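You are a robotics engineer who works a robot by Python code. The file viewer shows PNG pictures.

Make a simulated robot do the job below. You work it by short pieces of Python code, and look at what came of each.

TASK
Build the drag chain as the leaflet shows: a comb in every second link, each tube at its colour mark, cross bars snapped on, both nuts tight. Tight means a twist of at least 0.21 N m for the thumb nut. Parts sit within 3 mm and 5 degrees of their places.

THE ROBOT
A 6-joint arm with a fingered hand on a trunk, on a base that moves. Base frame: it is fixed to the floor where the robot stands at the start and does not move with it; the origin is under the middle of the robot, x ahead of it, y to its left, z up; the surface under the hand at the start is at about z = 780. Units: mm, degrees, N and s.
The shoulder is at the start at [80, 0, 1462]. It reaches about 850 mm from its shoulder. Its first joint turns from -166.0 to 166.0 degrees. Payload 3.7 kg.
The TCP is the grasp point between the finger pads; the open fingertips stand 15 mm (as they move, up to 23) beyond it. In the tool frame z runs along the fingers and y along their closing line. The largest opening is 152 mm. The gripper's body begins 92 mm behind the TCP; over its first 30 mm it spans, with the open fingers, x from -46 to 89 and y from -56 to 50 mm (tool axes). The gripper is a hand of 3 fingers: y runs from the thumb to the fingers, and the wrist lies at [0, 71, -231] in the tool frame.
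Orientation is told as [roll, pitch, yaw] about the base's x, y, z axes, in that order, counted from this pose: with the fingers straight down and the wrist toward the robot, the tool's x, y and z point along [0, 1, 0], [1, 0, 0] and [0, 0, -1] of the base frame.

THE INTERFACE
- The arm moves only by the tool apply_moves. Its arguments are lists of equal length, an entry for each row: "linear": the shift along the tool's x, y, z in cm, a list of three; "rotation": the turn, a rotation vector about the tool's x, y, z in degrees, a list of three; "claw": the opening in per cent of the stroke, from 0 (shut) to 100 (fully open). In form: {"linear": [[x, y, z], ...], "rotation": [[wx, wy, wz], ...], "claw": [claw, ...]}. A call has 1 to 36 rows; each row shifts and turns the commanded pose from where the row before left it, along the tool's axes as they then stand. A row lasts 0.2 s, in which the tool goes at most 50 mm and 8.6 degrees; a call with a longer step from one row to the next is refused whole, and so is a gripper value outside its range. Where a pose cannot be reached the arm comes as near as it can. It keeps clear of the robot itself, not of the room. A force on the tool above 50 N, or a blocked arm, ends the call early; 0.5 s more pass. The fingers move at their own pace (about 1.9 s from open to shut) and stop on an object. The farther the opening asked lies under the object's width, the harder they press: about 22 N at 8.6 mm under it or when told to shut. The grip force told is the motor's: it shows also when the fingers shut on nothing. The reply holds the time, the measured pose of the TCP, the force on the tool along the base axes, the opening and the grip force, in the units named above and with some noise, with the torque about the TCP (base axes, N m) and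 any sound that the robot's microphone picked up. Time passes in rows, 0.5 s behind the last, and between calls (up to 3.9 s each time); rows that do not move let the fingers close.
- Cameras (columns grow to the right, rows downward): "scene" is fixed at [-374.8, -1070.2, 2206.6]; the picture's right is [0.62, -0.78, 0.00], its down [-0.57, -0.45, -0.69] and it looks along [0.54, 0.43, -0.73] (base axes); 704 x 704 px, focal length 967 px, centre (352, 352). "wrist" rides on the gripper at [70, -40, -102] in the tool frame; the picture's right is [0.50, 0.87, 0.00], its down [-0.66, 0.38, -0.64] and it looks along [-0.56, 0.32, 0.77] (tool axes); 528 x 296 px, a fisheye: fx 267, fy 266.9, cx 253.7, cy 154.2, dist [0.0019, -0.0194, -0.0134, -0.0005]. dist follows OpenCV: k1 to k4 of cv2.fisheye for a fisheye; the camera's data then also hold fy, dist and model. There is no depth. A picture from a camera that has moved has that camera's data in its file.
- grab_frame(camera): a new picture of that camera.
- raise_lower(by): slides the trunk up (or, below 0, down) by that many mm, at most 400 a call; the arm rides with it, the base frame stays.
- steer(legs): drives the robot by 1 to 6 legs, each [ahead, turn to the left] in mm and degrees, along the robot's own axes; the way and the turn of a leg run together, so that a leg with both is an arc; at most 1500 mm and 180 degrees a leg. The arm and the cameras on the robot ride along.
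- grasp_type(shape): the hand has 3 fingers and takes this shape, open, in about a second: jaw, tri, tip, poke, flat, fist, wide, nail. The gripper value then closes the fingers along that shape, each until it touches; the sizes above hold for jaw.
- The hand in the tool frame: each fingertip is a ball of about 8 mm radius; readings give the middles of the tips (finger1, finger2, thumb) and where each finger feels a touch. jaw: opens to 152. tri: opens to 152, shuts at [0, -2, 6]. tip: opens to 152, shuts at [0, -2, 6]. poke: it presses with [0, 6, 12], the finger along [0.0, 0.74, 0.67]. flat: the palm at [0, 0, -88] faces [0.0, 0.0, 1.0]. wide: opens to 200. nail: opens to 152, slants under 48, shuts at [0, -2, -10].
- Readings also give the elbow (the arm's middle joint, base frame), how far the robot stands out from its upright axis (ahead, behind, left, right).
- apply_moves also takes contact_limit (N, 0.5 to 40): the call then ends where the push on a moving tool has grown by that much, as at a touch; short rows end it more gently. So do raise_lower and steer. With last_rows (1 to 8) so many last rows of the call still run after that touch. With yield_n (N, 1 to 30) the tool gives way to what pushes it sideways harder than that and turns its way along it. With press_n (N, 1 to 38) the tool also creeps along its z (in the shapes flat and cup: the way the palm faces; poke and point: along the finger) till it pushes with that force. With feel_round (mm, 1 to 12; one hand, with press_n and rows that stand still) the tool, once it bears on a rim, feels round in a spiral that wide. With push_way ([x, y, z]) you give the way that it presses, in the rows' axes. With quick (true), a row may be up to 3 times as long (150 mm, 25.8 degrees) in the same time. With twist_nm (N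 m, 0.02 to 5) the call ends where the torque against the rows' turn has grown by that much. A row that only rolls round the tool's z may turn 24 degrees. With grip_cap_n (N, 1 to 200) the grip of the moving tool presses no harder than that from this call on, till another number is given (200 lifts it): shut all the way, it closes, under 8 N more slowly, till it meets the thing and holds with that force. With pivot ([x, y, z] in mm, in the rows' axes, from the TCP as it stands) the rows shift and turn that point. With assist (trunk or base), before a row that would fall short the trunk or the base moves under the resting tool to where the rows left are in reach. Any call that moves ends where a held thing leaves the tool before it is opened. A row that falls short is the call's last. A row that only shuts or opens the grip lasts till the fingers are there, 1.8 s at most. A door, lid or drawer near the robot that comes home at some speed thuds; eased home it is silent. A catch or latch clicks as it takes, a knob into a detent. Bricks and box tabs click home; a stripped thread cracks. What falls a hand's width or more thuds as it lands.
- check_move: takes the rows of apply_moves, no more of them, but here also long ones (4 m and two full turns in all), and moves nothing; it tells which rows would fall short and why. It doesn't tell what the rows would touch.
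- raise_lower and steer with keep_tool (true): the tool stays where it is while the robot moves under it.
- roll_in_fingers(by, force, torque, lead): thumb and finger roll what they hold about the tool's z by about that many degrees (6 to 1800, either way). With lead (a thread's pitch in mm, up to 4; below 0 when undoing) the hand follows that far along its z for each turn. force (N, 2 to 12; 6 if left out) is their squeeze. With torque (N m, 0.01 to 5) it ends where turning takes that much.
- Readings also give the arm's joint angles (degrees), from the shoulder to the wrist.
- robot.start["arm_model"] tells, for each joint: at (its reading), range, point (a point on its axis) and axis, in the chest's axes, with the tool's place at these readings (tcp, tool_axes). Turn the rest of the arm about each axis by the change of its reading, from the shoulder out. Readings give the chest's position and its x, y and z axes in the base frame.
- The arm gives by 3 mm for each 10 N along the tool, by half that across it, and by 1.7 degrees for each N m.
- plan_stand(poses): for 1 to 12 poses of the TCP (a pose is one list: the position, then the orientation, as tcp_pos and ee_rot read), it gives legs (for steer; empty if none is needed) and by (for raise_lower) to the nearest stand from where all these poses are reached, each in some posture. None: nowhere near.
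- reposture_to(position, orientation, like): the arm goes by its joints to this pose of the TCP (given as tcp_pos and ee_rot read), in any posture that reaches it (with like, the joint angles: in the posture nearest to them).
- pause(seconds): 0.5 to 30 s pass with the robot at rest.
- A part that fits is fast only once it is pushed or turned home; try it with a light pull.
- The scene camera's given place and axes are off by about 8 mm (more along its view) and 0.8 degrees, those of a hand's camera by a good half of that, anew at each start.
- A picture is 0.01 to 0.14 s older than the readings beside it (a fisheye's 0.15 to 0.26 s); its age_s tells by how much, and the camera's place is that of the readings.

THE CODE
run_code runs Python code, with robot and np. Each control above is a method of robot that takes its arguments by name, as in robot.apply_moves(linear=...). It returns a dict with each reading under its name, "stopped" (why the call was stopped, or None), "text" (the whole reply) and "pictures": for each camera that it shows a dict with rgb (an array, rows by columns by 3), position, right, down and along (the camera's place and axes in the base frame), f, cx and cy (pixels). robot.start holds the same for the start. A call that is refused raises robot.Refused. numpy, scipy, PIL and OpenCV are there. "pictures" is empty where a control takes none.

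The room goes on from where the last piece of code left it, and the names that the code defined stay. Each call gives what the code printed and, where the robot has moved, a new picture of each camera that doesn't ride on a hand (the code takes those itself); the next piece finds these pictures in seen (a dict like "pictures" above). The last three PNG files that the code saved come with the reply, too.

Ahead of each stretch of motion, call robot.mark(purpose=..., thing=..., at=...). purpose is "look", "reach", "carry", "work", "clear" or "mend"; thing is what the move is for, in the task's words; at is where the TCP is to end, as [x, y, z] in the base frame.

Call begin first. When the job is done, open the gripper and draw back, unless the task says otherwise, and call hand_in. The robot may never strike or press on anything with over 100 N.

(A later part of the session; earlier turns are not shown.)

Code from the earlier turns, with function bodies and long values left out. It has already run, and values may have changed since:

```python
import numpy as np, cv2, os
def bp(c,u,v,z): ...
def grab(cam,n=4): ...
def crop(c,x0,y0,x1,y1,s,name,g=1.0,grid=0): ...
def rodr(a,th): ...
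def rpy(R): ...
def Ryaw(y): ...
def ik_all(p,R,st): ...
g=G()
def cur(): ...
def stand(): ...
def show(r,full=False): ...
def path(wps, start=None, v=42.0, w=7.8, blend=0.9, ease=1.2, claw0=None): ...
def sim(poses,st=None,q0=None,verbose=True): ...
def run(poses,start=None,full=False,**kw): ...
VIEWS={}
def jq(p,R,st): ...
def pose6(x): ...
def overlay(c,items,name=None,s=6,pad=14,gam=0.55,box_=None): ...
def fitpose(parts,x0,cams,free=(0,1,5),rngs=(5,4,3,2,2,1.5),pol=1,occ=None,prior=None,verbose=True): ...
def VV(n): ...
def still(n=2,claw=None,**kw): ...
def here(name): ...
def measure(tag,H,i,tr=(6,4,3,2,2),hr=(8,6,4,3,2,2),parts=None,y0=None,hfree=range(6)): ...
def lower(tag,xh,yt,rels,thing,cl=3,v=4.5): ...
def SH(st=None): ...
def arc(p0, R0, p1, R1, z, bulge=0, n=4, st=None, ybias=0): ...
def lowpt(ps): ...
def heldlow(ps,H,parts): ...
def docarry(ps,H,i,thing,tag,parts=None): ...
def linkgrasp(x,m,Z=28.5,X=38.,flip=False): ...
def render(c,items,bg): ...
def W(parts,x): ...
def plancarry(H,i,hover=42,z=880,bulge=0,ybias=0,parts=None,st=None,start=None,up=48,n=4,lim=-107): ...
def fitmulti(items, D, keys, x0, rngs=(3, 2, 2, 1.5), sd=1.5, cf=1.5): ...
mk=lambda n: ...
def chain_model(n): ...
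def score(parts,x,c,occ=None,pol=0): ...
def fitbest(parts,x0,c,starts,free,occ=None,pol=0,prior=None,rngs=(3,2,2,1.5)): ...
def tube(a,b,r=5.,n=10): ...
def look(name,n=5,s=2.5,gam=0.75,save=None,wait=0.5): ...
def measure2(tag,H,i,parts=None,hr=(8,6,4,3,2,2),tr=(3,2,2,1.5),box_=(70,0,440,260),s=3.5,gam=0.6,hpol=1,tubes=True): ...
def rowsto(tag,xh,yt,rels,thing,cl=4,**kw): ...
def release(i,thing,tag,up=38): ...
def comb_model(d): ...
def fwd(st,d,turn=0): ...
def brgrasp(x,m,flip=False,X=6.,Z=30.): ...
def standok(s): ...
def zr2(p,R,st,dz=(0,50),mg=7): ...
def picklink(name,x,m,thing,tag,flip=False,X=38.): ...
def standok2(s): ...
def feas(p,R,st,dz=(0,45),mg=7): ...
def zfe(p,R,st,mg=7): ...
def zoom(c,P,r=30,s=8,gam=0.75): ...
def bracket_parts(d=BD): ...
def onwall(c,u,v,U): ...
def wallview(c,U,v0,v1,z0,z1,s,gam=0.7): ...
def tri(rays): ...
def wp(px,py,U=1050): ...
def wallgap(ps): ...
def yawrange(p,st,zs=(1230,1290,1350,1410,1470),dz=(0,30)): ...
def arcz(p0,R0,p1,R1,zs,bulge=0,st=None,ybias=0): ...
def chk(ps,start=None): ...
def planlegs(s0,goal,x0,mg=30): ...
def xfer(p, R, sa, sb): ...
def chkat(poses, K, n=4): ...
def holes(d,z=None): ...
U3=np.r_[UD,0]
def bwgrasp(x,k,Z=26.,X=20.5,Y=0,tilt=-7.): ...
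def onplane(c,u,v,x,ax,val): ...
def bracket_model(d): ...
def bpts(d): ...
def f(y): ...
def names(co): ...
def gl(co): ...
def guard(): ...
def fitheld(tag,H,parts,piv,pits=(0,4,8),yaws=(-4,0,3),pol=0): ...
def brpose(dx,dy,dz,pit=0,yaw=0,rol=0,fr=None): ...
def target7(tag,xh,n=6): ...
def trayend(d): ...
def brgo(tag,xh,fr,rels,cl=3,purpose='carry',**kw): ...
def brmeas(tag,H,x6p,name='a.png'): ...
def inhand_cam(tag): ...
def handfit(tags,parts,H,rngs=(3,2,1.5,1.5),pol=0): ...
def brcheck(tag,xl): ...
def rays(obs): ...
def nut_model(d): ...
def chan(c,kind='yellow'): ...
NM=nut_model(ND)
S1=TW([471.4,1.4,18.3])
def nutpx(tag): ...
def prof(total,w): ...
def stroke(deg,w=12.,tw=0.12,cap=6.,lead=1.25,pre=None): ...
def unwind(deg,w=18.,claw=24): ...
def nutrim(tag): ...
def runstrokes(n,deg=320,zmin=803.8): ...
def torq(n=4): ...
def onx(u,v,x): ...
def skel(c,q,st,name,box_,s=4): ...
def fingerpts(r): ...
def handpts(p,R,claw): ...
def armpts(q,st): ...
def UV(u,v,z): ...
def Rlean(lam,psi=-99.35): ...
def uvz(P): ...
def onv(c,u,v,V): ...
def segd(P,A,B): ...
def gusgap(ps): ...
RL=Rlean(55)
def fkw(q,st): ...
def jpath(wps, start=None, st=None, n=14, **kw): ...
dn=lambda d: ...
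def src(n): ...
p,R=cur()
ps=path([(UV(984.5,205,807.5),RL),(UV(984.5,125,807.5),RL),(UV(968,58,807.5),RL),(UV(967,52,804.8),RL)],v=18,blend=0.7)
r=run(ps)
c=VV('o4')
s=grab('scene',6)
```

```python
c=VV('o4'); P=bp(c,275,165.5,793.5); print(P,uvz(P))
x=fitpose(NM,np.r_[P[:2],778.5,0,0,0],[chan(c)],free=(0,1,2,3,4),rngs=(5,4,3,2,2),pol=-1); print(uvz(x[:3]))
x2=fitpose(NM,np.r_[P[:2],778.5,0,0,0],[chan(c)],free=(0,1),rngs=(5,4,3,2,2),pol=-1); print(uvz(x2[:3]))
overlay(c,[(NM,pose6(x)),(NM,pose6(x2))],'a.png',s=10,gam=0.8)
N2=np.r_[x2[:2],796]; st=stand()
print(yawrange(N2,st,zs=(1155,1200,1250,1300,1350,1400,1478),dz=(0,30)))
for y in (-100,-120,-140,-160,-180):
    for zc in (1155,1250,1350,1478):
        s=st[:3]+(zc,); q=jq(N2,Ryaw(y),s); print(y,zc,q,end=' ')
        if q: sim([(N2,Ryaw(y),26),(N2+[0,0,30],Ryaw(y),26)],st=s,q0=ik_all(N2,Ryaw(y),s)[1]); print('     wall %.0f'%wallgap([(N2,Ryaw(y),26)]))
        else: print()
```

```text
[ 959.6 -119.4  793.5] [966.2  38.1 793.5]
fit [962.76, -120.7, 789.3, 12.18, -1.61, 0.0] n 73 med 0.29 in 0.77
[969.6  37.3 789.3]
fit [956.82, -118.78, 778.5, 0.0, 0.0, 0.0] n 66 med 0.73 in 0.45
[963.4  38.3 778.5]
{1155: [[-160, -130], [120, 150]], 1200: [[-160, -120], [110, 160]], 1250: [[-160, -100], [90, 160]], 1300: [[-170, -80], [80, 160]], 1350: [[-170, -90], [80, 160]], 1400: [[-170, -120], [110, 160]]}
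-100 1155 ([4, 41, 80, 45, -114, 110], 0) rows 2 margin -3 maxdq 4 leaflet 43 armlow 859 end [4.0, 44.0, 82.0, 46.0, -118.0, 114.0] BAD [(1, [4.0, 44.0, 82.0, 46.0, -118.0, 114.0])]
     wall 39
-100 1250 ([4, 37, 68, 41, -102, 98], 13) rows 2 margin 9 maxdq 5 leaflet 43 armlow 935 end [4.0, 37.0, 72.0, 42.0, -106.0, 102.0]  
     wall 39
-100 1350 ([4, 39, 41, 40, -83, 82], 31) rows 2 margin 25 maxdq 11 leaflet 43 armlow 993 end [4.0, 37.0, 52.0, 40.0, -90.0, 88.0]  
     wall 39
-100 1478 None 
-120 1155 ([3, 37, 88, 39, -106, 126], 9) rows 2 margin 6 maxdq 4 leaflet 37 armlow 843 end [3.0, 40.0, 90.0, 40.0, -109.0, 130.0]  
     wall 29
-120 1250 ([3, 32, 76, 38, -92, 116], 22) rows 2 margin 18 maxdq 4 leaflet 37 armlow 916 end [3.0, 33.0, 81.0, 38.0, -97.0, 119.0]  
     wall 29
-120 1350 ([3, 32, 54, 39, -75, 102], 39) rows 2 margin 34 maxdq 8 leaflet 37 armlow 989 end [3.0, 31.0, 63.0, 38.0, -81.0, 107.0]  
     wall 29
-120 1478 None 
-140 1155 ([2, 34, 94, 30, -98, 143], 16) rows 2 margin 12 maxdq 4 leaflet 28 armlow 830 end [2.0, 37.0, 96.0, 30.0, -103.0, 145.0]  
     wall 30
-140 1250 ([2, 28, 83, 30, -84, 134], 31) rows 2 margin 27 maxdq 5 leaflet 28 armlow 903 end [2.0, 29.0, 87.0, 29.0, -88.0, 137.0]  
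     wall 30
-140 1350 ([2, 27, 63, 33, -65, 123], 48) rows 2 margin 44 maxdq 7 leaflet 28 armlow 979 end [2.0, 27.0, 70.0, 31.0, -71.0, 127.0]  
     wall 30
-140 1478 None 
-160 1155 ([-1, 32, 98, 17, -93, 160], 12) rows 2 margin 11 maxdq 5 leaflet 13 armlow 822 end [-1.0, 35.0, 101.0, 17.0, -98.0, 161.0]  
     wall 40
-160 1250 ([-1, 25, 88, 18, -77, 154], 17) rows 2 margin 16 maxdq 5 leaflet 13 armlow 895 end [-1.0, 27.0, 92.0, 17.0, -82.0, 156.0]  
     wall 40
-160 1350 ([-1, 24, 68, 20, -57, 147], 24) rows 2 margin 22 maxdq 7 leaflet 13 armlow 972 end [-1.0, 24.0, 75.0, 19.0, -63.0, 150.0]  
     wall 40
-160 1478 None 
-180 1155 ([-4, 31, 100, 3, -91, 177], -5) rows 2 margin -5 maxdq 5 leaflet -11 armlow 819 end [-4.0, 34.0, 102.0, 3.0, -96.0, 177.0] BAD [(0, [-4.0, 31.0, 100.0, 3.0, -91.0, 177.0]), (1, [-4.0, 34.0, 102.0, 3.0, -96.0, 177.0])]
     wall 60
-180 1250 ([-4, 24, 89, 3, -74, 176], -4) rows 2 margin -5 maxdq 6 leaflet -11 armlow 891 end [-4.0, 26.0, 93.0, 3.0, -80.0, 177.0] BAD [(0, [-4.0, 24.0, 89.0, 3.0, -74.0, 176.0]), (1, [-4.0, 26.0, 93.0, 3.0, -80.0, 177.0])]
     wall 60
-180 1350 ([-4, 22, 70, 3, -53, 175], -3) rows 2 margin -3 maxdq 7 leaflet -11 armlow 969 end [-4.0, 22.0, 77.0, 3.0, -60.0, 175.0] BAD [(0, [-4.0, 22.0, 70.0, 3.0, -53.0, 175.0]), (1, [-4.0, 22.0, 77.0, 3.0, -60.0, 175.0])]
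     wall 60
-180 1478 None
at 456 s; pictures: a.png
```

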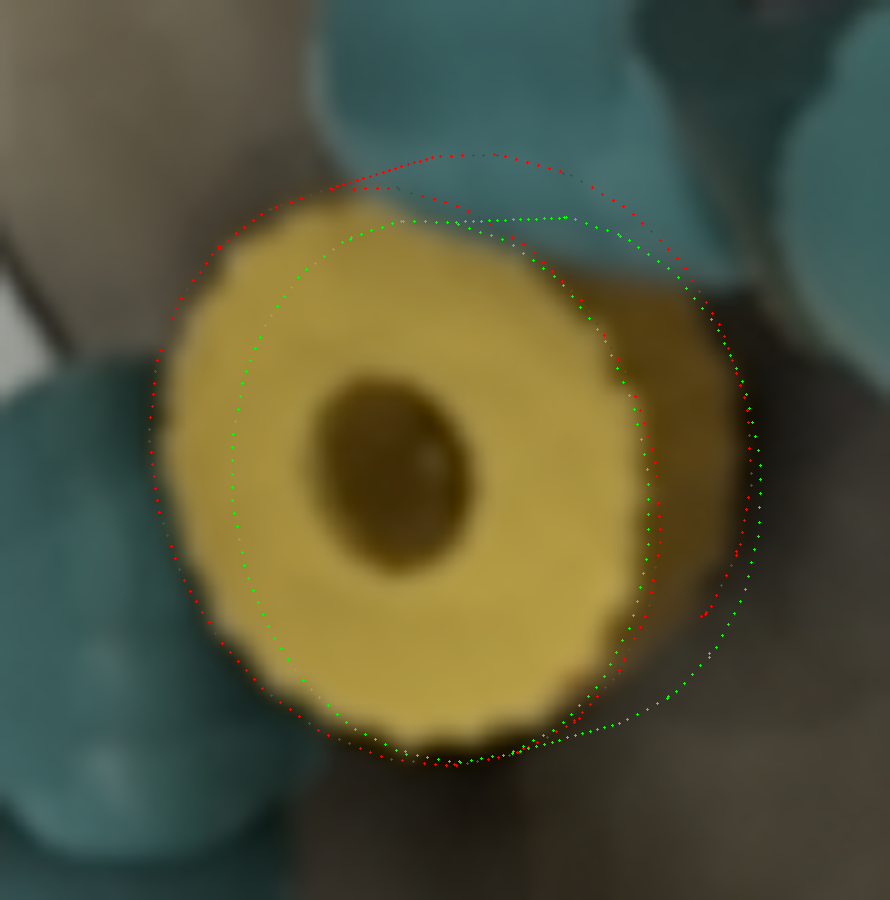

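```python
p,R=cur(); N2=UV(966,38,796)
for yw in (-125,-135,-140):
    RU=Ryaw(yw)
    ps=path([(p+[0,0,22],R,26),(UV(964,40,834),rodr(U3,np.radians(40))@Ryaw(-104),28)],v=20)
    ps2=jpath([(p+[0,0,22],R,26),(N2+[0,0,34],RU,28)],v=25,w=7.5)
    ps3=path([(p+[0,0,22],R,26),(N2+[0,0,34],RU,28)],v=25,w=7.5)
    for q in (ps2,ps3):
        sim(q); print('wall %.0f low %.0f'%(wallgap(q),lowpt(q)),[uvz(a[0]).tolist() for a in q[::3]])
```

```text
rows 12 margin 6 maxdq 7 leaflet 35 armlow 847 end [3.0, 40.0, 91.0, 38.0, -108.0, 134.0]  
wall 25 low 777 [[966.2, 51.6, 810.4], [960.4, 56.5, 813.3], [958.5, 53.0, 800.7], [963.9, 42.2, 815.3]]
rows 12 margin 6 maxdq 9 leaflet 35 armlow 843 end [3.0, 40.0, 91.0, 38.0, -108.0, 134.0]  
wall 26 low 790 [[966.0, 51.6, 810.1], [966.0, 49.4, 827.8], [966.0, 44.8, 828.7], [966.0, 40.2, 829.6]]
rows 13 margin 6 maxdq 7 leaflet 32 armlow 847 end [2.0, 38.0, 94.0, 33.0, -104.0, 142.0]  
wall 23 low 772 [[966.2, 51.6, 810.3], [960.3, 56.0, 812.3], [957.4, 53.0, 796.6], [962.2, 43.4, 806.4], [966.0, 38.1, 830.1]]
rows 12 margin 6 maxdq 10 leaflet 32 armlow 836 end [2.0, 38.0, 94.0, 33.0, -104.0, 142.0]  
wall 26 low 790 [[966.0, 51.6, 810.3], [966.0, 49.3, 827.8], [966.0, 44.7, 828.7], [966.0, 40.1, 829.6]]
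rows 14 margin 6 maxdq 6 leaflet 29 armlow 844 end [2.0, 38.0, 96.0, 30.0, -103.0, 145.0]  
wall 22 low 770 [[966.2, 51.6, 810.2], [960.6, 55.7, 812.9], [956.6, 53.5, 795.0], [960.5, 44.7, 800.0], [965.4, 38.6, 825.6]]
rows 13 margin 6 maxdq 10 leaflet 29 armlow 832 end [2.0, 38.0, 96.0, 30.0, -103.0, 145.0]  
wall 27 low 790 [[966.0, 51.6, 810.1], [966.0, 49.6, 827.8], [966.0, 45.5, 828.6], [966.0, 41.3, 829.4], [966.0, 38.0, 830.0]]
at 456 s; pictures: none, as the robot has not moved
```

```python
p,R=cur(); RU=Ryaw(-135)
ps=[(p+[0,0,-1.5],R,8),(p+[0,0,-1.5],R,15),(p+[0,0,-1.0],R,21),(p+[0,0,1],R,23)]
g.claw=23
ps+=path([(p+[0,0,22],R,26),(N2+[0,0,34],RU,28)],start=(p+[0,0,1],R),v=25,w=7.5)
sim(ps); chk(ps)
robot.mark(purpose='reach',thing='thumb nut',at=(N2+[0,0,34]).round(1).tolist())
r=run(ps); look('o5')
```

```text
rows 15 margin 6 maxdq 11 leaflet 32 armlow 836 end [2.0, 38.0, 94.0, 33.0, -104.0, 142.0]  
every row is in reach
fingertips at the last pose, as now bent (base frame): [[965.0, -139.0, 825.0], [942.0, -115.0, 825.0], [973.0, -107.0, 826.0]]
STOP: None time_s 466.7 | tcp_pos [959.5, -120.0, 830.9] | ee_rot [0.1, -0.1, -135.2] | force [0.6, 0.6, 0.4] | ft_torque [0.03, 0.01, -0.03] | opening 41.5 | grasp_force 0.1 | fingertips [[24.7, 13.5, 6.3], [-24.8, 15.1, 6.2], [-0.5, -29.1, 5.5]] | joint angles [2.1, 38.1, 0.0, 94.7, 32.7, -104.4, 141.7] | chest position [381.9, -78.7, 1155.0]
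   > joints allow a turn about the tool's z of: [30.0, -30.0]
at 467 s; pictures: scene
```

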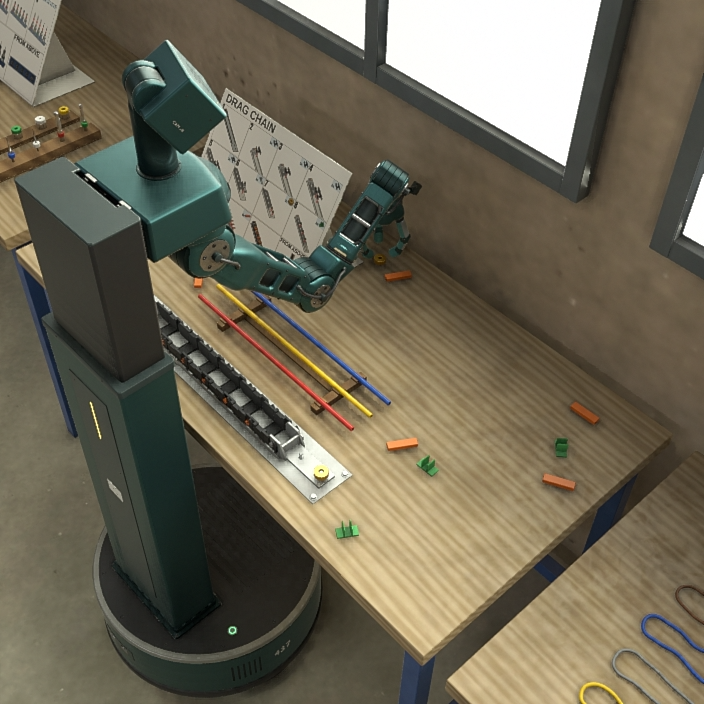

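```python
c=VV('o5'); crop(c,0,0,528,296,2.5,'a.png',g=0.75,grid=40)
x2=fitpose(NM,np.r_[N2[:2],778.5,0,0,0],[chan(c)],free=(0,1),rngs=(12,8,5,4,3,2,2),pol=-1); print(uvz(x2[:3]))
overlay(c,[(NM,pose6(x2))],'b.png',s=10,gam=0.8); print(here('o5')[0])
```

```text
fit [956.59, -119.7, 778.5, 0.0, 0.0, 0.0] n 81 med 0.49 in 0.65
[963.3  37.3 778.5]
[ 959.9 -119.7  829.7]
at 467 s; pictures: a.png, b.png
```

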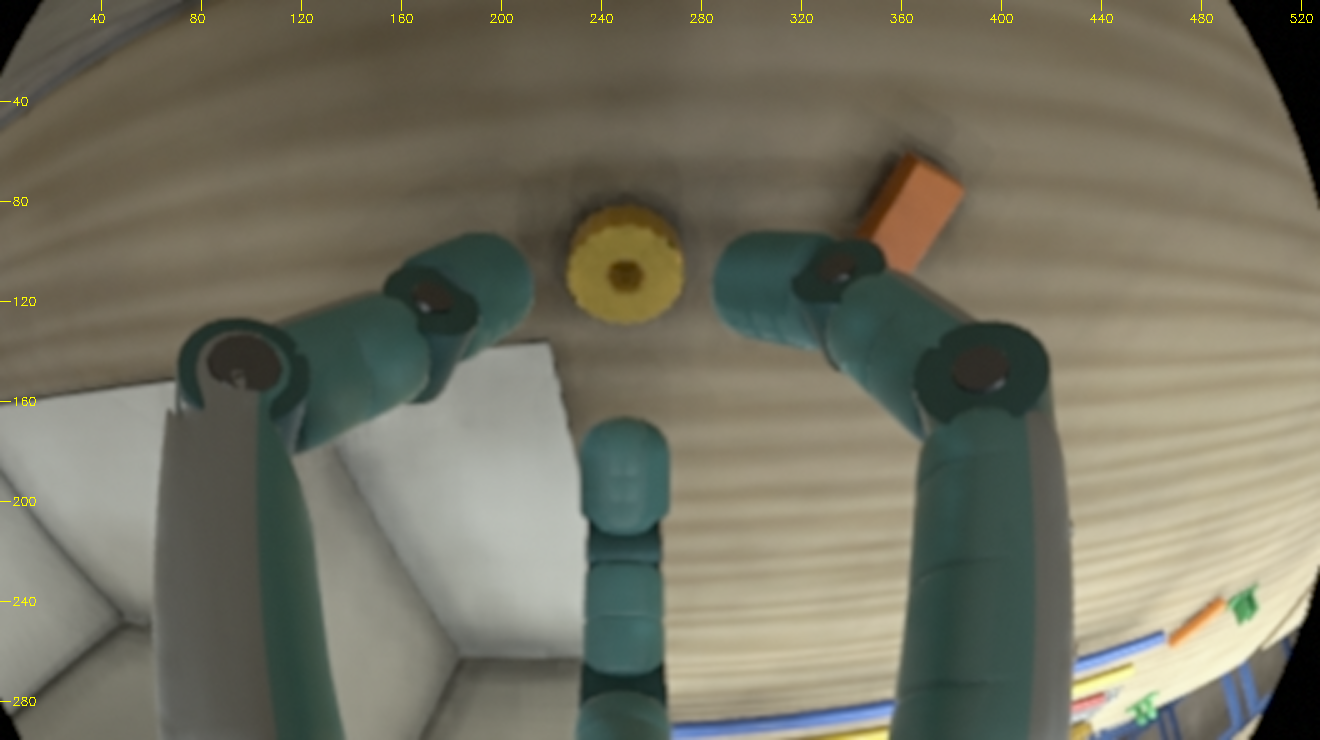

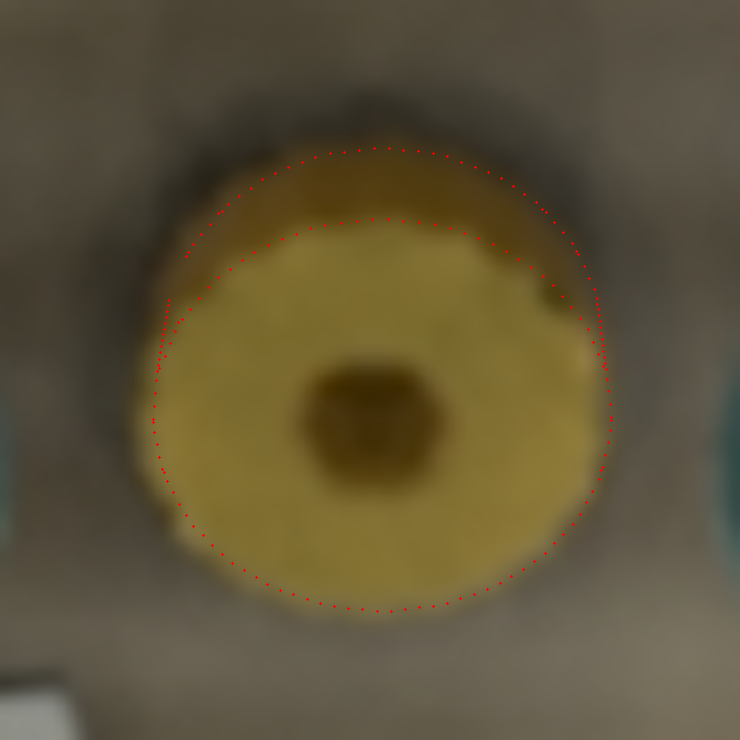

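```python
s0=here('o5'); N2=np.array([956.5,-119.6,796.2])
ps=path([(N2+[0,0,14],RU,26),(N2,RU,25)],start=s0,v=14)
sim(ps); robot.mark(purpose='reach',thing='thumb nut',at=N2.round(1).tolist())
r=run(ps,start=s0)
r=show(still(2,claw=0,grip_cap_n=14)); look('o6',wait=0)
crop(VV('o6'),170,60,330,220,6,'a.png',g=0.8,grid=10)
```

```text
rows 4 margin 11 maxdq 1 leaflet 33 armlow 833 end [2.0, 35.0, 93.0, 32.0, -100.0, 139.0]  
STOP: None time_s 468.4 | tcp_pos [956.7, -119.3, 795.7] | ee_rot [0.1, 0.0, -135.1] | force [0.0, -0.3, 0.1] | ft_torque [-0.02, 0.01, -0.04] | opening 39.4 | grasp_force 0.1 | fingertips [[24.5, 14.4, 5.9], [-25.2, 14.1, 5.9], [0.2, -28.5, 6.8]] | joint angles [2.2, 34.6, 0.0, 93.1, 32.3, -100.0, 138.8] | chest position [382.0, -78.7, 1155.0]
   > joints allow a turn about the tool's z of: [40.0, -30.0]
STOP: None time_s 469.7 | tcp_pos [956.6, -118.9, 795.6] | ee_rot [0.1, 0.0, -135.1] | force [0.9, -1.0, 0.3] | ft_torque [0.01, 0.01, 0.01] | opening 23.3 | grasp_force 9.9 | fingertips [[17.8, 10.0, 5.6], [-14.4, 7.8, 5.8], [0.0, -20.2, 5.7]] | joint angles [2.1, 34.6, 0.0, 93.1, 32.3, -100.0, 138.8] | chest position [382.0, -78.6, 1155.0]
   > mean force: [0.02, -0.04, 0.51]
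   > touch: [[12.7, 7.2, 6.7], [-8.4, 5.2, 6.5], [1.3, -14.3, 5.3]]
   > joints allow a turn about the tool's z of: [40.0, -30.0]
at 470 s; pictures: scene, a.png
```

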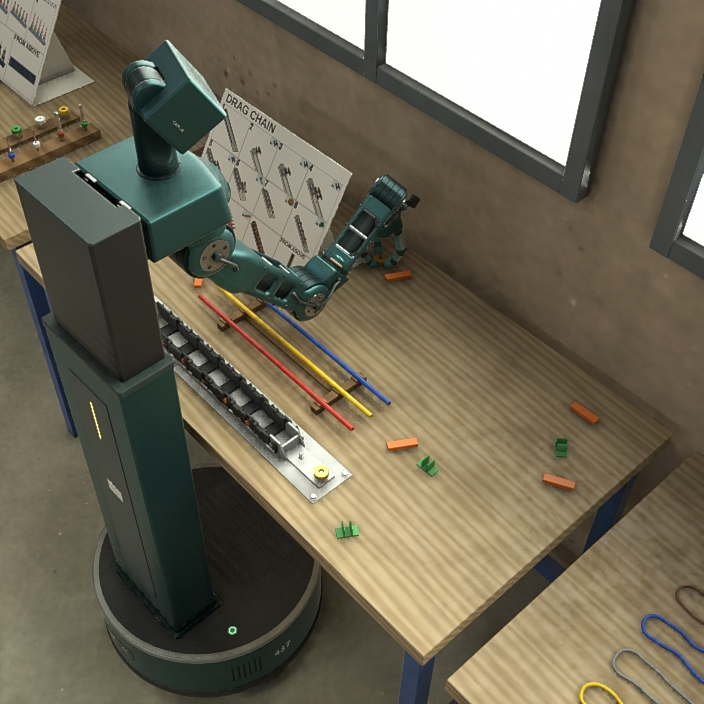

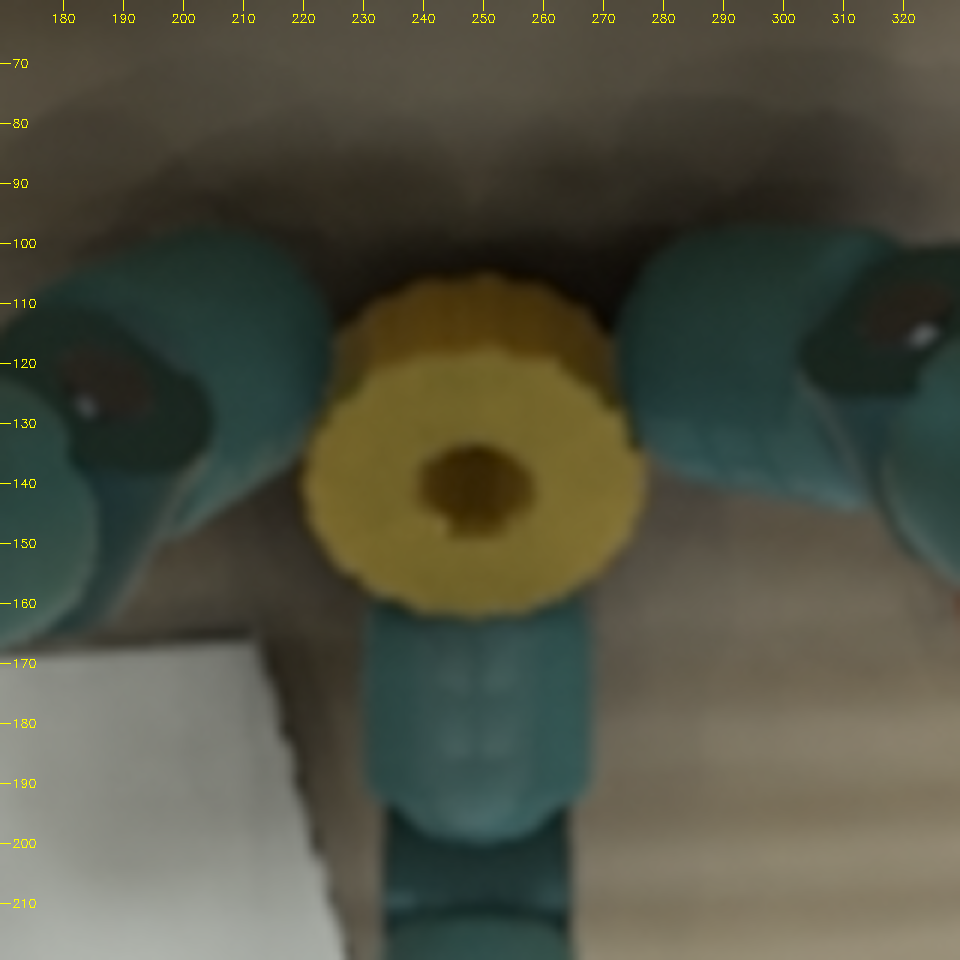

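```python
for k in VIEWS:
    c=VIEWS[k]
    if 'tips' in c and k[0] in 'pk':
        t=np.array(c['tips']); print(k,np.hypot(t[:,0],t[:,1]).round(1),t[:,2].round(0),end=' | ')
crop(VV('p3b'),0,0,528,296,2.5,'a.png',g=0.7)
import os; print(sorted(f for f in os.listdir('.') if f.endswith('png')))
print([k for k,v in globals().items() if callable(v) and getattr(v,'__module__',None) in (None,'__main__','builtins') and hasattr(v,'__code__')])
```

```text
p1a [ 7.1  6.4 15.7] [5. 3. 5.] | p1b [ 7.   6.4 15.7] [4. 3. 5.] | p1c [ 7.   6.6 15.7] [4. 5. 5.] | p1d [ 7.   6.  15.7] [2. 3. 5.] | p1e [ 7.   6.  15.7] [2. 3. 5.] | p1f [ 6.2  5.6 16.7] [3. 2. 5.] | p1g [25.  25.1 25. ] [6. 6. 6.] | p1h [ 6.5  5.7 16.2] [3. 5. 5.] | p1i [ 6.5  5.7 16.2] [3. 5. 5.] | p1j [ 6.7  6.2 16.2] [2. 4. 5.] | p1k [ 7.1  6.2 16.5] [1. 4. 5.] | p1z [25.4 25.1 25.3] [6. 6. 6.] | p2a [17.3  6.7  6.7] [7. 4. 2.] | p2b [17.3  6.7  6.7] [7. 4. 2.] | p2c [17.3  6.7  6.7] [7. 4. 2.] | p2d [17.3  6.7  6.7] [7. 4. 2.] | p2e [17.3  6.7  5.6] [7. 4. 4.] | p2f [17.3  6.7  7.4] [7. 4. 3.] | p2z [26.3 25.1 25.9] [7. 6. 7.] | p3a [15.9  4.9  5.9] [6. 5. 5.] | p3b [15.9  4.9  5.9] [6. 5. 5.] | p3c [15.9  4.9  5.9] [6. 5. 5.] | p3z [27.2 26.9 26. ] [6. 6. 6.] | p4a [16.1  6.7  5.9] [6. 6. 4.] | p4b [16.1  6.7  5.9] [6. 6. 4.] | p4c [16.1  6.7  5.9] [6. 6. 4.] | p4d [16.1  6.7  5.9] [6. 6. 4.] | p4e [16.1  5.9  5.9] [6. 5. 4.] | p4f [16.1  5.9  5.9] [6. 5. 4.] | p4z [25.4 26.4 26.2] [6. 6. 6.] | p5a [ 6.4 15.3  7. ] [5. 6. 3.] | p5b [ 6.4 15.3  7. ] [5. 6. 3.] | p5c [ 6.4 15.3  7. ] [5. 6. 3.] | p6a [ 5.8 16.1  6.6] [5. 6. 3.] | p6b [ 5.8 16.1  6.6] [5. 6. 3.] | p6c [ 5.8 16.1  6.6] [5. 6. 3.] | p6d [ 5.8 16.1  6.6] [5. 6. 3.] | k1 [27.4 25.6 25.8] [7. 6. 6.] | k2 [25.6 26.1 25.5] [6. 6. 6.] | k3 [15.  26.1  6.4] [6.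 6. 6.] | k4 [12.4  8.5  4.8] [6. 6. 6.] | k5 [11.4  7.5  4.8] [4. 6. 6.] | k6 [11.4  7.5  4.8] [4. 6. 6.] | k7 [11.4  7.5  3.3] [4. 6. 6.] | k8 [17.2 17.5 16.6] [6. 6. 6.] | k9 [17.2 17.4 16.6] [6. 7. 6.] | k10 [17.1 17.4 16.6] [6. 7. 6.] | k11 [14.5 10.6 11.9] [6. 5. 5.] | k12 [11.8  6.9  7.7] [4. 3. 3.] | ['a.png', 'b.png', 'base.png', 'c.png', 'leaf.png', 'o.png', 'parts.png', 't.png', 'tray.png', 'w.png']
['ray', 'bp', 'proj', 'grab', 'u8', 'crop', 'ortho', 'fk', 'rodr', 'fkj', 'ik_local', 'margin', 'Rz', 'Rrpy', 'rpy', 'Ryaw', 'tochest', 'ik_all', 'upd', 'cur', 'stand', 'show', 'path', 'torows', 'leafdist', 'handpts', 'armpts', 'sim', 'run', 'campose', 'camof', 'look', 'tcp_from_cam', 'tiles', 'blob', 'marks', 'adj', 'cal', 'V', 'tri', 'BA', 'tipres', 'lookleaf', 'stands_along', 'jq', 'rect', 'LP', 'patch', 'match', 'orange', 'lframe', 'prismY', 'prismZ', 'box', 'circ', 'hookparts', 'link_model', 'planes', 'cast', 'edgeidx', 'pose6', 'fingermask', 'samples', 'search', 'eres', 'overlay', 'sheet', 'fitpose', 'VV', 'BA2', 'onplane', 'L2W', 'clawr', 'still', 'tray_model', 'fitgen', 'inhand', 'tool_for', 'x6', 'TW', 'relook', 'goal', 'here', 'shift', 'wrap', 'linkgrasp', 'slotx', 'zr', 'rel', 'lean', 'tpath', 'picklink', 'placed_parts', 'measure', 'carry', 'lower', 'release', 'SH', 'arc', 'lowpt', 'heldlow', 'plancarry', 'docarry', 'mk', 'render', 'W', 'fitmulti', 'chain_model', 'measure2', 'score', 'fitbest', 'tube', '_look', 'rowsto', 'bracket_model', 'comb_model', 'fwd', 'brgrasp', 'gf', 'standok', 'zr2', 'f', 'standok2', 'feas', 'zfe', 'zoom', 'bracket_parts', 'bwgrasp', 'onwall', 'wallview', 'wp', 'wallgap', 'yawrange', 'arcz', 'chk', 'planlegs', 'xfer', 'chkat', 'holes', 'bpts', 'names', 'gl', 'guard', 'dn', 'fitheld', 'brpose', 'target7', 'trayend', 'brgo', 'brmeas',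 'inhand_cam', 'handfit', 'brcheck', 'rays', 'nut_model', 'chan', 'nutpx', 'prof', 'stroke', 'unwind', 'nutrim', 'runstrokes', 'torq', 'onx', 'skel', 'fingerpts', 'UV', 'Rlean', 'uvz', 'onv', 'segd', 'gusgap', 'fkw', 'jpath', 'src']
at 470 s; pictures: a.png
```

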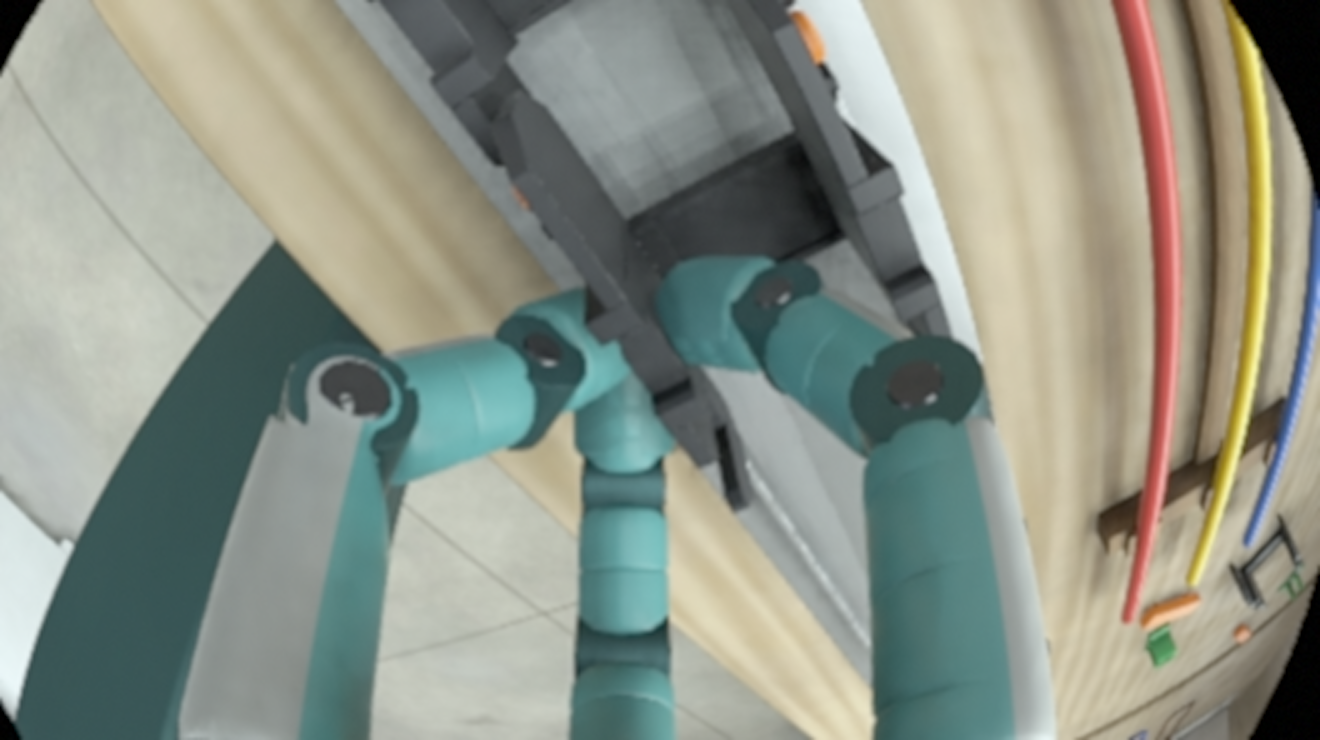

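```python
rs=list(range(160,680,30))
for zc in (1250,1310,1370,1430,1478):
    print('trunk',zc); print('rel  '+''.join('%4d'%r for r in rs))
    for y in range(0,181,15):
        print('%4d '%y+''.join('%4d'%m if m>0 else '   .' for m in [feas(np.array([80.+r,0,800]),Ryaw(y),(0,0,0,zc),dz=(-4,60)) for r in rs]))
```

```text
trunk 1250
rel   160 190 220 250 280 310 340 370 400 430 460 490 520 550 580 610 640 670
   0    .   .   .   .   .   .   .   .   .   .   .   .   .   .   .   .   .   .
  15    .   .   .   .   .   .   .   .   .   .   .   .   .   .   .   .   .   .
  30    .   .   .   .   .   .   .   .   .   .   .   .   .   .   .   .   .   .
  45    .   .   .   .   .   .   .   .   .   .   .   .   .   .   .   .   .   .
  60    .   .   .   .   .   .   .   .   .   .   .   .   .   .   .   .   .   .
  75    .   .   .   .   .   .   .   .   .   .   .   .   .   .   .   .   .   .
  90    .   .   .   .   .   .   .   .   .   .   .   0   4  10   .   .   .   .
 105    .   .   .   .   .   .   .   .   .   0   3   7  11  16   .   .   .   .
 120    .   .   .   .   .   .   0   2   4   7  10  14  17  22  28   .   .   .
 135    .   .   .   1   2   4   6   8  10  13  16  19  23  28  33   .   .   .
 150    .   .   .   .   4   9  11  13  15  17  18  19  20  22  24  26   .   .
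 165    .   .   .   .   3   4   4   4   4   5   5   6   6   7   8   9   .   .
 180    .   .   .   .   .   .   .   .   .   .   .   .   .   .   .   .   .   .
trunk 1310
rel   160 190 220 250 280 310 340 370 400 430 460 490 520 550 580 610 640 670
   0    .   .   .   .   .   .   .   .   .   .   .   .   .   .   .   .   .   .
  15    .   .   .   .   .   .   .   .   .   .   .   .   .   .   .   .   .   .
  30    .   .   .   .   .   .   .   .   .   .   .   .   .   .   .   .   .   .
  45    .   .   .   .   .   .   .   .   .   .   .   .   .   .   .   .   .   .
  60    .   .   .   .   .   .   .   .   .   .   .   .   .   .   .   .   .   .
  75    .   .   .   .   .   .   .   .   .   .   .   1   .   .   .   .   .   .
  90    .   .   .   .   .   .   .   .   .   1   4   8  13   .   .   .   .   .
 105    .   .   .   .   .   0   2   4   6   9  12  15  20   .   .   .   .   .
 120    2   4   5   6   7   8  10  12  14  16  19  22  26  31   .   .   .   .
 135    0   3   6  11  15  16  17  19  21  23  26  29  33  37  24   .   .   .
 150    .   1   4   9  13  18  21  21  21  22  22  23  25  26  28   .   .   .
 165    .   0   3   7   8   7   7   7   7   7   7   8   8   9  10   .   .   .
 180    .   .   .   .   .   .   .   .   .   .   .   .   .   .   .   .   .   .
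trunk 1370
rel   160 190 220 250 280 310 340 370 400 430 460 490 520 550 580 610 640 670
   0    .   .   .   .   .   .   .   .   .   .   .   .   .   .   .   .   .   .
  15    .   .   .   .   .   .   .   .   .   .   .   .   .   .   .   .   .   .
  30    .   .   .   .   .   .   .   .   .   .   .   .   .   .   .   .   .   .
  45    .   .   .   .   .   .   .   .   .   .   .   .   .   .   .   .   .   .
  60    .   .   .   .   .   .   .   .   .   .   .   .   .   .   .   .   .   .
  75    .   .   .   .   .   .   .   .   .   2   7   .   .   .   .   .   .   .
  90    .   .   .   .   .   1   3   5   7  10  13  18   .   .   .   .   .   .
 105    4   5   6   7   8  10  11  13  15  18  21  25   .   .   .   .   .   .
 120   13  15  16  17  18  19  20  22  24  26  29  32  32   .   .   .   .   .
 135   11  14  18  21  26  28  28  30  31  34  36  39  43   .   .   .   .   .
 150    .  13  16  19  24  27  27  26  26  27  27  28  29  31   .   .   .   .
 165    .  12  14  12  11  10  10  10   9  10  10  10  11  12   .   .   .   .
 180    .   .   .   .   .   .   .   .   .   .   .   .   .   .   .   .   .   .
trunk 1430
rel   160 190 220 250 280 310 340 370 400 430 460 490 520 550 580 610 640 670
   0    .   .   .   .   .   .   .   .   .   .   .   .   .   .   .   .   .   .
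  15    .   .   .   .   .   .   .   .   .   .   .   .   .   .   .   .   .   .
  30    .   .   .   .   .   .   .   .   .   .   .   .   .   .   .   .   .   .
  45    .   .   .   .   .   .   .   .   .   .   .   .   .   .   .   .   .   .
  60    .   .   .   .   .   .   .   0   3   .   .   .   .   .   .   .   .   .
  75    .   .   .   0   1   2   4   7  10   .   .   .   .   .   .   .   .   .
  90    5   6   7   8   9  11  12  14  17  20   .   .   .   .   .   .   .   .
 105   14  15  16  17  18  20  21  23  25  28  26   .   .   .   .   .   .   .
 120   24  26  27  27  28  29  30  32  34  36  39   .   .   .   .   .   .   .
 135   24  27  30  34  38  39  39  41  42  44  47  30   .   .   .   .   .   .
 150    .  26  28  32  34  33  32  32  32  32  33  34   .   .   .   .   .   .
 165    .  20  18  16  14  14  13  13  13  13  13  14   .   .   .   .   .   .
 180    .   .   .   .   .   .   .   .   .   .   .   .   .   .   .   .   .   .
trunk 1478
rel   160 190 220 250 280 310 340 370 400 430 460 490 520 550 580 610 640 670
   0    .   .   .   .   .   .   .   .   .   .   .   .   .   .   .   .   .   .
  15    .   .   .   .   .   .   .   .   .   .   .   .   .   .   .   .   .   .
  30    .   .   .   .   .   .   .   .   .   .   .   .   .   .   .   .   .   .
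  45    .   .   .   .   .   .   2   .   .   .   .   .   .   .   .   .   .   .
  60    .   .   0   1   2   4   7   .   .   .   .   .   .   .   .   .   .   .
  75    5   6   7   8   9  11  13  16   .   .   .   .   .   .   .   .   .   .
  90   13  14  15  16  17  19  21  23   .   .   .   .   .   .   .   .   .   .
 105   22  23  24  25  26  28  29  31  34   .   .   .   .   .   .   .   .   .
 120   32  34  35  35  36  37  39  40  42  25   .   .   .   .   .   .   .   .
 135   36  38  41  45  47  47  48  50  50  37   .   .   .   .   .   .   .   .
 150    .  37  40  42  40  38  37  37  37  38  24   .   .   .   .   .   .   .
 165    .  24  21  19  18  17  16  16  16  16  17   .   .   .   .   .   .   .
 180    .   .   .   .   .   .   .   .   .   .   .   .   .   .   .   .   .   .
at 470 s; pictures: none, as the robot has not moved
```

```python
p,R=cur(); st=stand(); V1=np.array([790,-325,835.]); R1=Ryaw(-170)
ps=path([(p+[0,0,25],R),(UV(940,-30,830),Ryaw(-142)),(V1,R1)],v=40)
sim(ps); print('wall',wallgap(ps),'low',lowpt(ps[2:])); chk(ps)
for zc in range(1155,1480,40): print(zc,jq(V1,R1,st[:3]+(zc,)))
sQ=fwd(st[:3]+(1478,),-180); print(sQ, np.linalg.norm(S1[:2]-SH(sQ)))
for z in (812,820,835): print(z,[(y,feas(np.r_[S1[:2],z],Ryaw(y),sQ,dz=(0,))) and (y,int(feas(np.r_[S1[:2],z],Ryaw(y),sQ,dz=(0,)))) for y in range(-250,130,15)])
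```

```text
rows 9 margin -1 maxdq 5 leaflet 39 armlow 804 end [36.0, 27.0, 120.0, 35.0, -116.0, 151.0] BAD [(7, [34.0, 27.0, 119.0, 35.0, -115.0, 150.0]), (8, [36.0, 27.0, 120.0, 35.0, -116.0, 151.0])]
wall 30.631621971838968 low 812.8219854623136
every row is in reach
fingertips at the last pose, as now bent (base frame): [[784.0, -346.0, 830.0], [780.0, -314.0, 830.0], [811.0, -323.0, 830.0]]
1155 ([36, 27, 120, 35, -116, 151], 0)
1195 ([36, 22, 117, 33, -109, 146], 5)
1235 ([36, 18, 113, 32, -102, 141], 12)
1275 ([36, 15, 108, 31, -95, 137], 19)
1315 ([36, 12, 102, 31, -88, 133], 26)
1355 ([36, 11, 96, 32, -81, 128], 33)
1395 ([36, 10, 88, 33, -74, 124], 40)
1435 ([36, 11, 78, 34, -67, 119], 48)
1475 ([36, 13, 67, 37, -59, 112], 56)
(np.float64(203.7023410595618), np.float64(-53.90293911496404), np.float64(-7.886195450220523), 1478) 314.7611314505095
812 [(-250, 8), (-235, 6), (-220, 33), (-205, 54), (-190, 51), (-175, 41), (-160, 32), (-145, 25), (-130, 18), (-115, 13), (-100, 10), (-85, 7), (-70, 6), (-55, 6), (-40, 7), (-25, 9), (-10, 13), (5, 18), (20, 24), (35, 32), (50, 41), (65, 51), (80, 55), (95, 35), (110, 8), (125, 6)]
820 [(-250, 7), (-235, 5), (-220, 32), (-205, 52), (-190, 50), (-175, 40), (-160, 31), (-145, 23), (-130, 16), (-115, 11), (-100, 7), (-85, 5), (-70, 4), (-55, 4), (-40, 5), (-25, 7), (-10, 11), (5, 16), (20, 22), (35, 30), (50, 39), (65, 49), (80, 54), (95, 34), (110, 7), (125, 5)]
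835 [(-250, 7), (-235, 5), (-220, 30), (-205, 50), (-190, 47), (-175, 37), (-160, 28), (-145, 20), (-130, 13), (-115, 7), (-100, 3), (-85, 1), (-70, 0), (-55, 0), (-40, 0), (-25, 3), (-10, 7), (5, 13), (20, 19), (35, 27), (50, 37), (65, 47), (80, 51), (95, 32), (110, 7), (125, 5)]
at 470 s; pictures: scene
```

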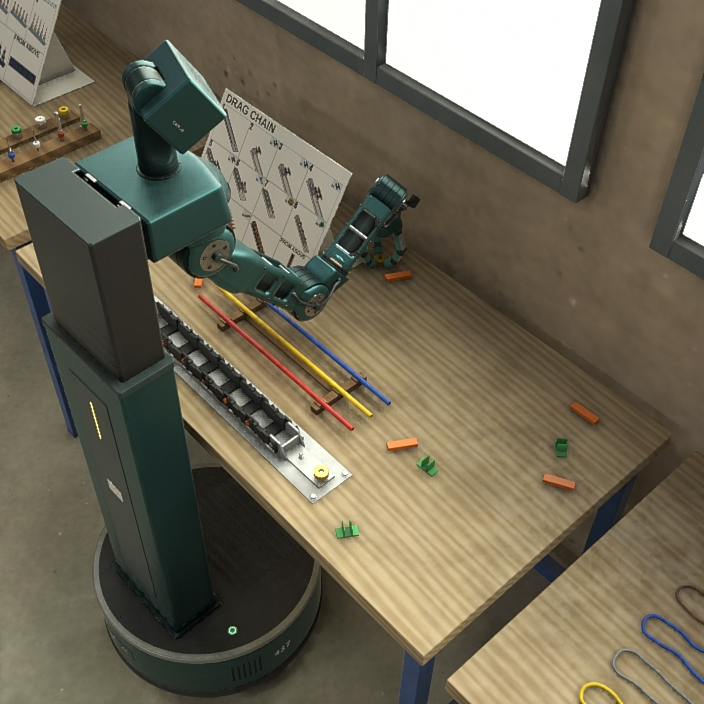

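```python
p,R=cur(); st=stand()
for V1,yw in (([870,-330,845.],-165),([880,-310,850.],-160),([860,-350,850.],-165)):
    V1=np.array(V1); R1=Ryaw(yw)
    ps=path([(p+[0,0,25],R),(UV(952,-30,835),Ryaw(-140)),(V1,R1)],v=40)
    sim(ps); print('wall',wallgap(ps),'low',lowpt(ps[2:]),np.linalg.norm(V1[:2]-SH()))
    print([(zc,jq(V1,R1,st[:3]+(zc,))) for zc in (1155,1400,1478)])
```

```text
rows 8 margin 6 maxdq 4 leaflet 40 armlow 836 end [29.0, 36.0, 103.0, 32.0, -109.0, 147.0]  
wall 29.804152181924337 low 817.3509276180877 474.22086399629643
[(1155, ([29, 36, 103, 32, -109, 147], 6)), (1400, ([29, 23, 70, 33, -69, 122], 46)), (1478, ([29, 28, 43, 40, -52, 108], 41))]
rows 8 margin 5 maxdq 4 leaflet 40 armlow 836 end [27.0, 37.0, 103.0, 34.0, -110.0, 146.0]  
wall 29.721570758257258 low 816.3564779134923 473.2268152060931
[(1155, ([27, 37, 103, 34, -110, 146], 4)), (1400, ([27, 23, 70, 34, -71, 121], 43)), (1478, ([27, 28, 45, 40, -54, 106], 42))]
rows 9 margin 5 maxdq 4 leaflet 40 armlow 836 end [32.0, 37.0, 102.0, 34.0, -110.0, 145.0]  
wall 29.752031759725696 low 816.7674397456487 476.2638313673274
[(1155, ([32, 37, 102, 34, -110, 145], 5)), (1400, ([32, 24, 69, 34, -71, 120], 43)), (1478, ([32, 29, 43, 41, -54, 105], 41))]
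at 470 s; pictures: none, as the robot has not moved
```

```python
p,R=cur(); V1=np.array([870,-330,845.]); R1=Ryaw(-165)
ps=path([(p+[0,0,25],R),(UV(952,-30,835),Ryaw(-140)),(V1,R1)],v=40)
robot.mark(purpose='carry',thing='thumb nut',at=[round(S1[0],1),round(S1[1],1),809.5])
r=run(ps); assert not r['stopped']
r=show(robot.raise_lower(by=323,keep_tool=True)); assert not r['stopped']
r=show(robot.steer(legs=[[-180,0]])); print(stand(),r['touch'])
look('q1')
```

```text
STOP: None time_s 471.9 | tcp_pos [870.6, -331.1, 845.1] | ee_rot [-0.3, -0.2, -164.8] | force [-0.3, 0.7, 0.0] | ft_torque [0.01, 0.0, 0.0] | opening 24.0 | grasp_force 9.8 | fingertips [[16.7, 10.2, 5.6], [-14.4, 7.8, 5.8], [-0.2, -19.5, 4.7]] | joint angles [29.4, 36.4, 0.0, 102.3, 32.6, -108.8, 146.7] | chest position [382.0, -78.7, 1155.0]
   > touch: [[13.1, 7.5, 5.3], [-7.8, 5.9, 5.1], [0.3, -15.0, 5.7]]
   > joints allow a turn about the tool's z of: [30.0, -20.0]
STOP: None time_s 477.4 | tcp_pos [870.9, -331.2, 844.8] | ee_rot [-0.1, -0.1, -164.7] | force [0.7, -0.3, -1.1] | ft_torque [0.02, -0.02, 0.02] | opening 23.1 | grasp_force 9.7 | fingertips [[16.7, 10.2, 5.6], [-14.4, 7.8, 5.8], [-0.1, -21.4, 6.2]] | joint angles [29.4, 28.5, 0.0, 42.1, 40.5, -51.5, 107.1] | chest position [382.9, -79.1, 1478.6]
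   > touch: [[12.4, 6.4, 5.9], [-8.4, 5.6, 6.1], [0.7, -14.7, 6.0]]
STOP: None time_s 479.6 | tcp_pos [693.7, -304.9, 843.7] | ee_rot [0.0, -0.1, -164.8] | force [-0.9, 0.7, -0.8] | ft_torque [-0.06, -0.03, 0.0] | opening 23.1 | grasp_force 10.0 | fingertips [[16.7, 10.2, 5.6], [-14.4, 7.8, 5.8], [-0.1, -21.4, 6.2]] | joint angles [29.4, 28.5, 0.0, 42.2, 40.5, -51.6, 107.1] | chest position [204.6, -55.8, 1477.6]
   > touch: [[11.0, 7.1, 5.5], [-9.3, 6.0, 6.8], [1.1, -14.4, 6.0]]
(204.6, -55.8, np.float64(-7.764649907651412), 1477.6) [[11.0, 7.1, 5.5], [-9.3, 6.0, 6.8], [1.1, -14.4, 6.0]]
at 480 s; pictures: scene
```

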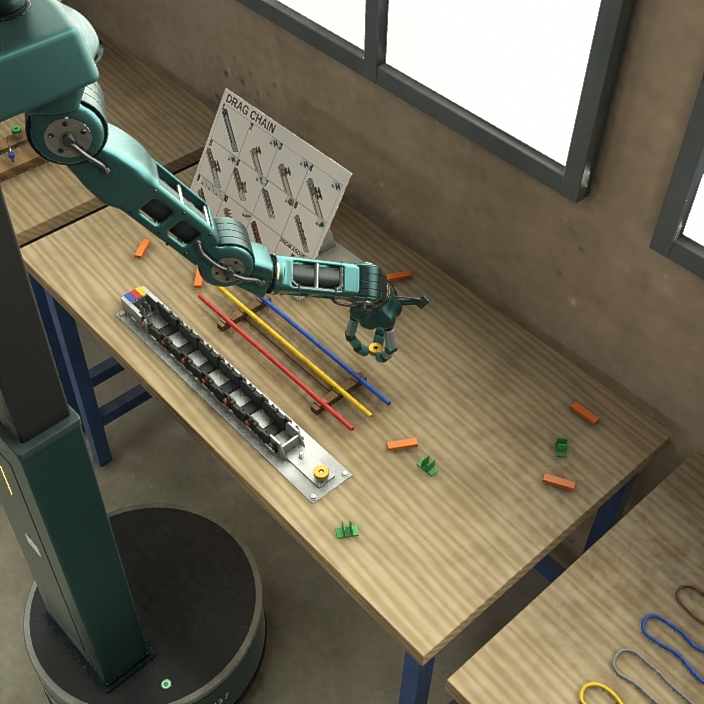

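```python
RS=Ryaw(-159.4); off=np.array([2.2,-1.2,0]); HV=np.r_[S1[:2],838]-RS@off
ps=path([(np.r_[HV[:2]+[60,8],843],RS),(HV,RS)],v=42); sim(ps)
r=run(ps); look('q2'); c=VV('q2'); print(here('q2')[0])
crop(c,130,20,370,200,5,'a.png',g=0.8,grid=10)
```

```text
rows 8 margin 27 maxdq 10 leaflet 228 armlow 1034 end [67.0, 4.0, 78.0, 40.0, -88.0, 81.0]  
STOP: None time_s 482.2 | tcp_pos [430.9, -343.6, 837.3] | ee_rot [0.2, 0.2, -159.2] | force [0.3, 0.0, 0.0] | ft_torque [0.01, 0.02, 0.0] | opening 22.7 | grasp_force 9.5 | fingertips [[16.7, 10.2, 5.6], [-14.4, 7.8, 5.8], [-0.1, -21.4, 6.2]] | joint angles [67.4, 4.0, 0.0, 77.9, 40.0, -87.5, 80.3] | chest position [205.5, -55.3, 1477.1]
   > touch: [[13.0, 8.1, 6.4], [-8.4, 5.1, 6.4], [1.5, -14.9, 6.2]]
   > joints allow a turn about the tool's z of: [70.0, -80.0]
[ 431.7 -343.2  839.1]
at 483 s; pictures: scene, a.png
```

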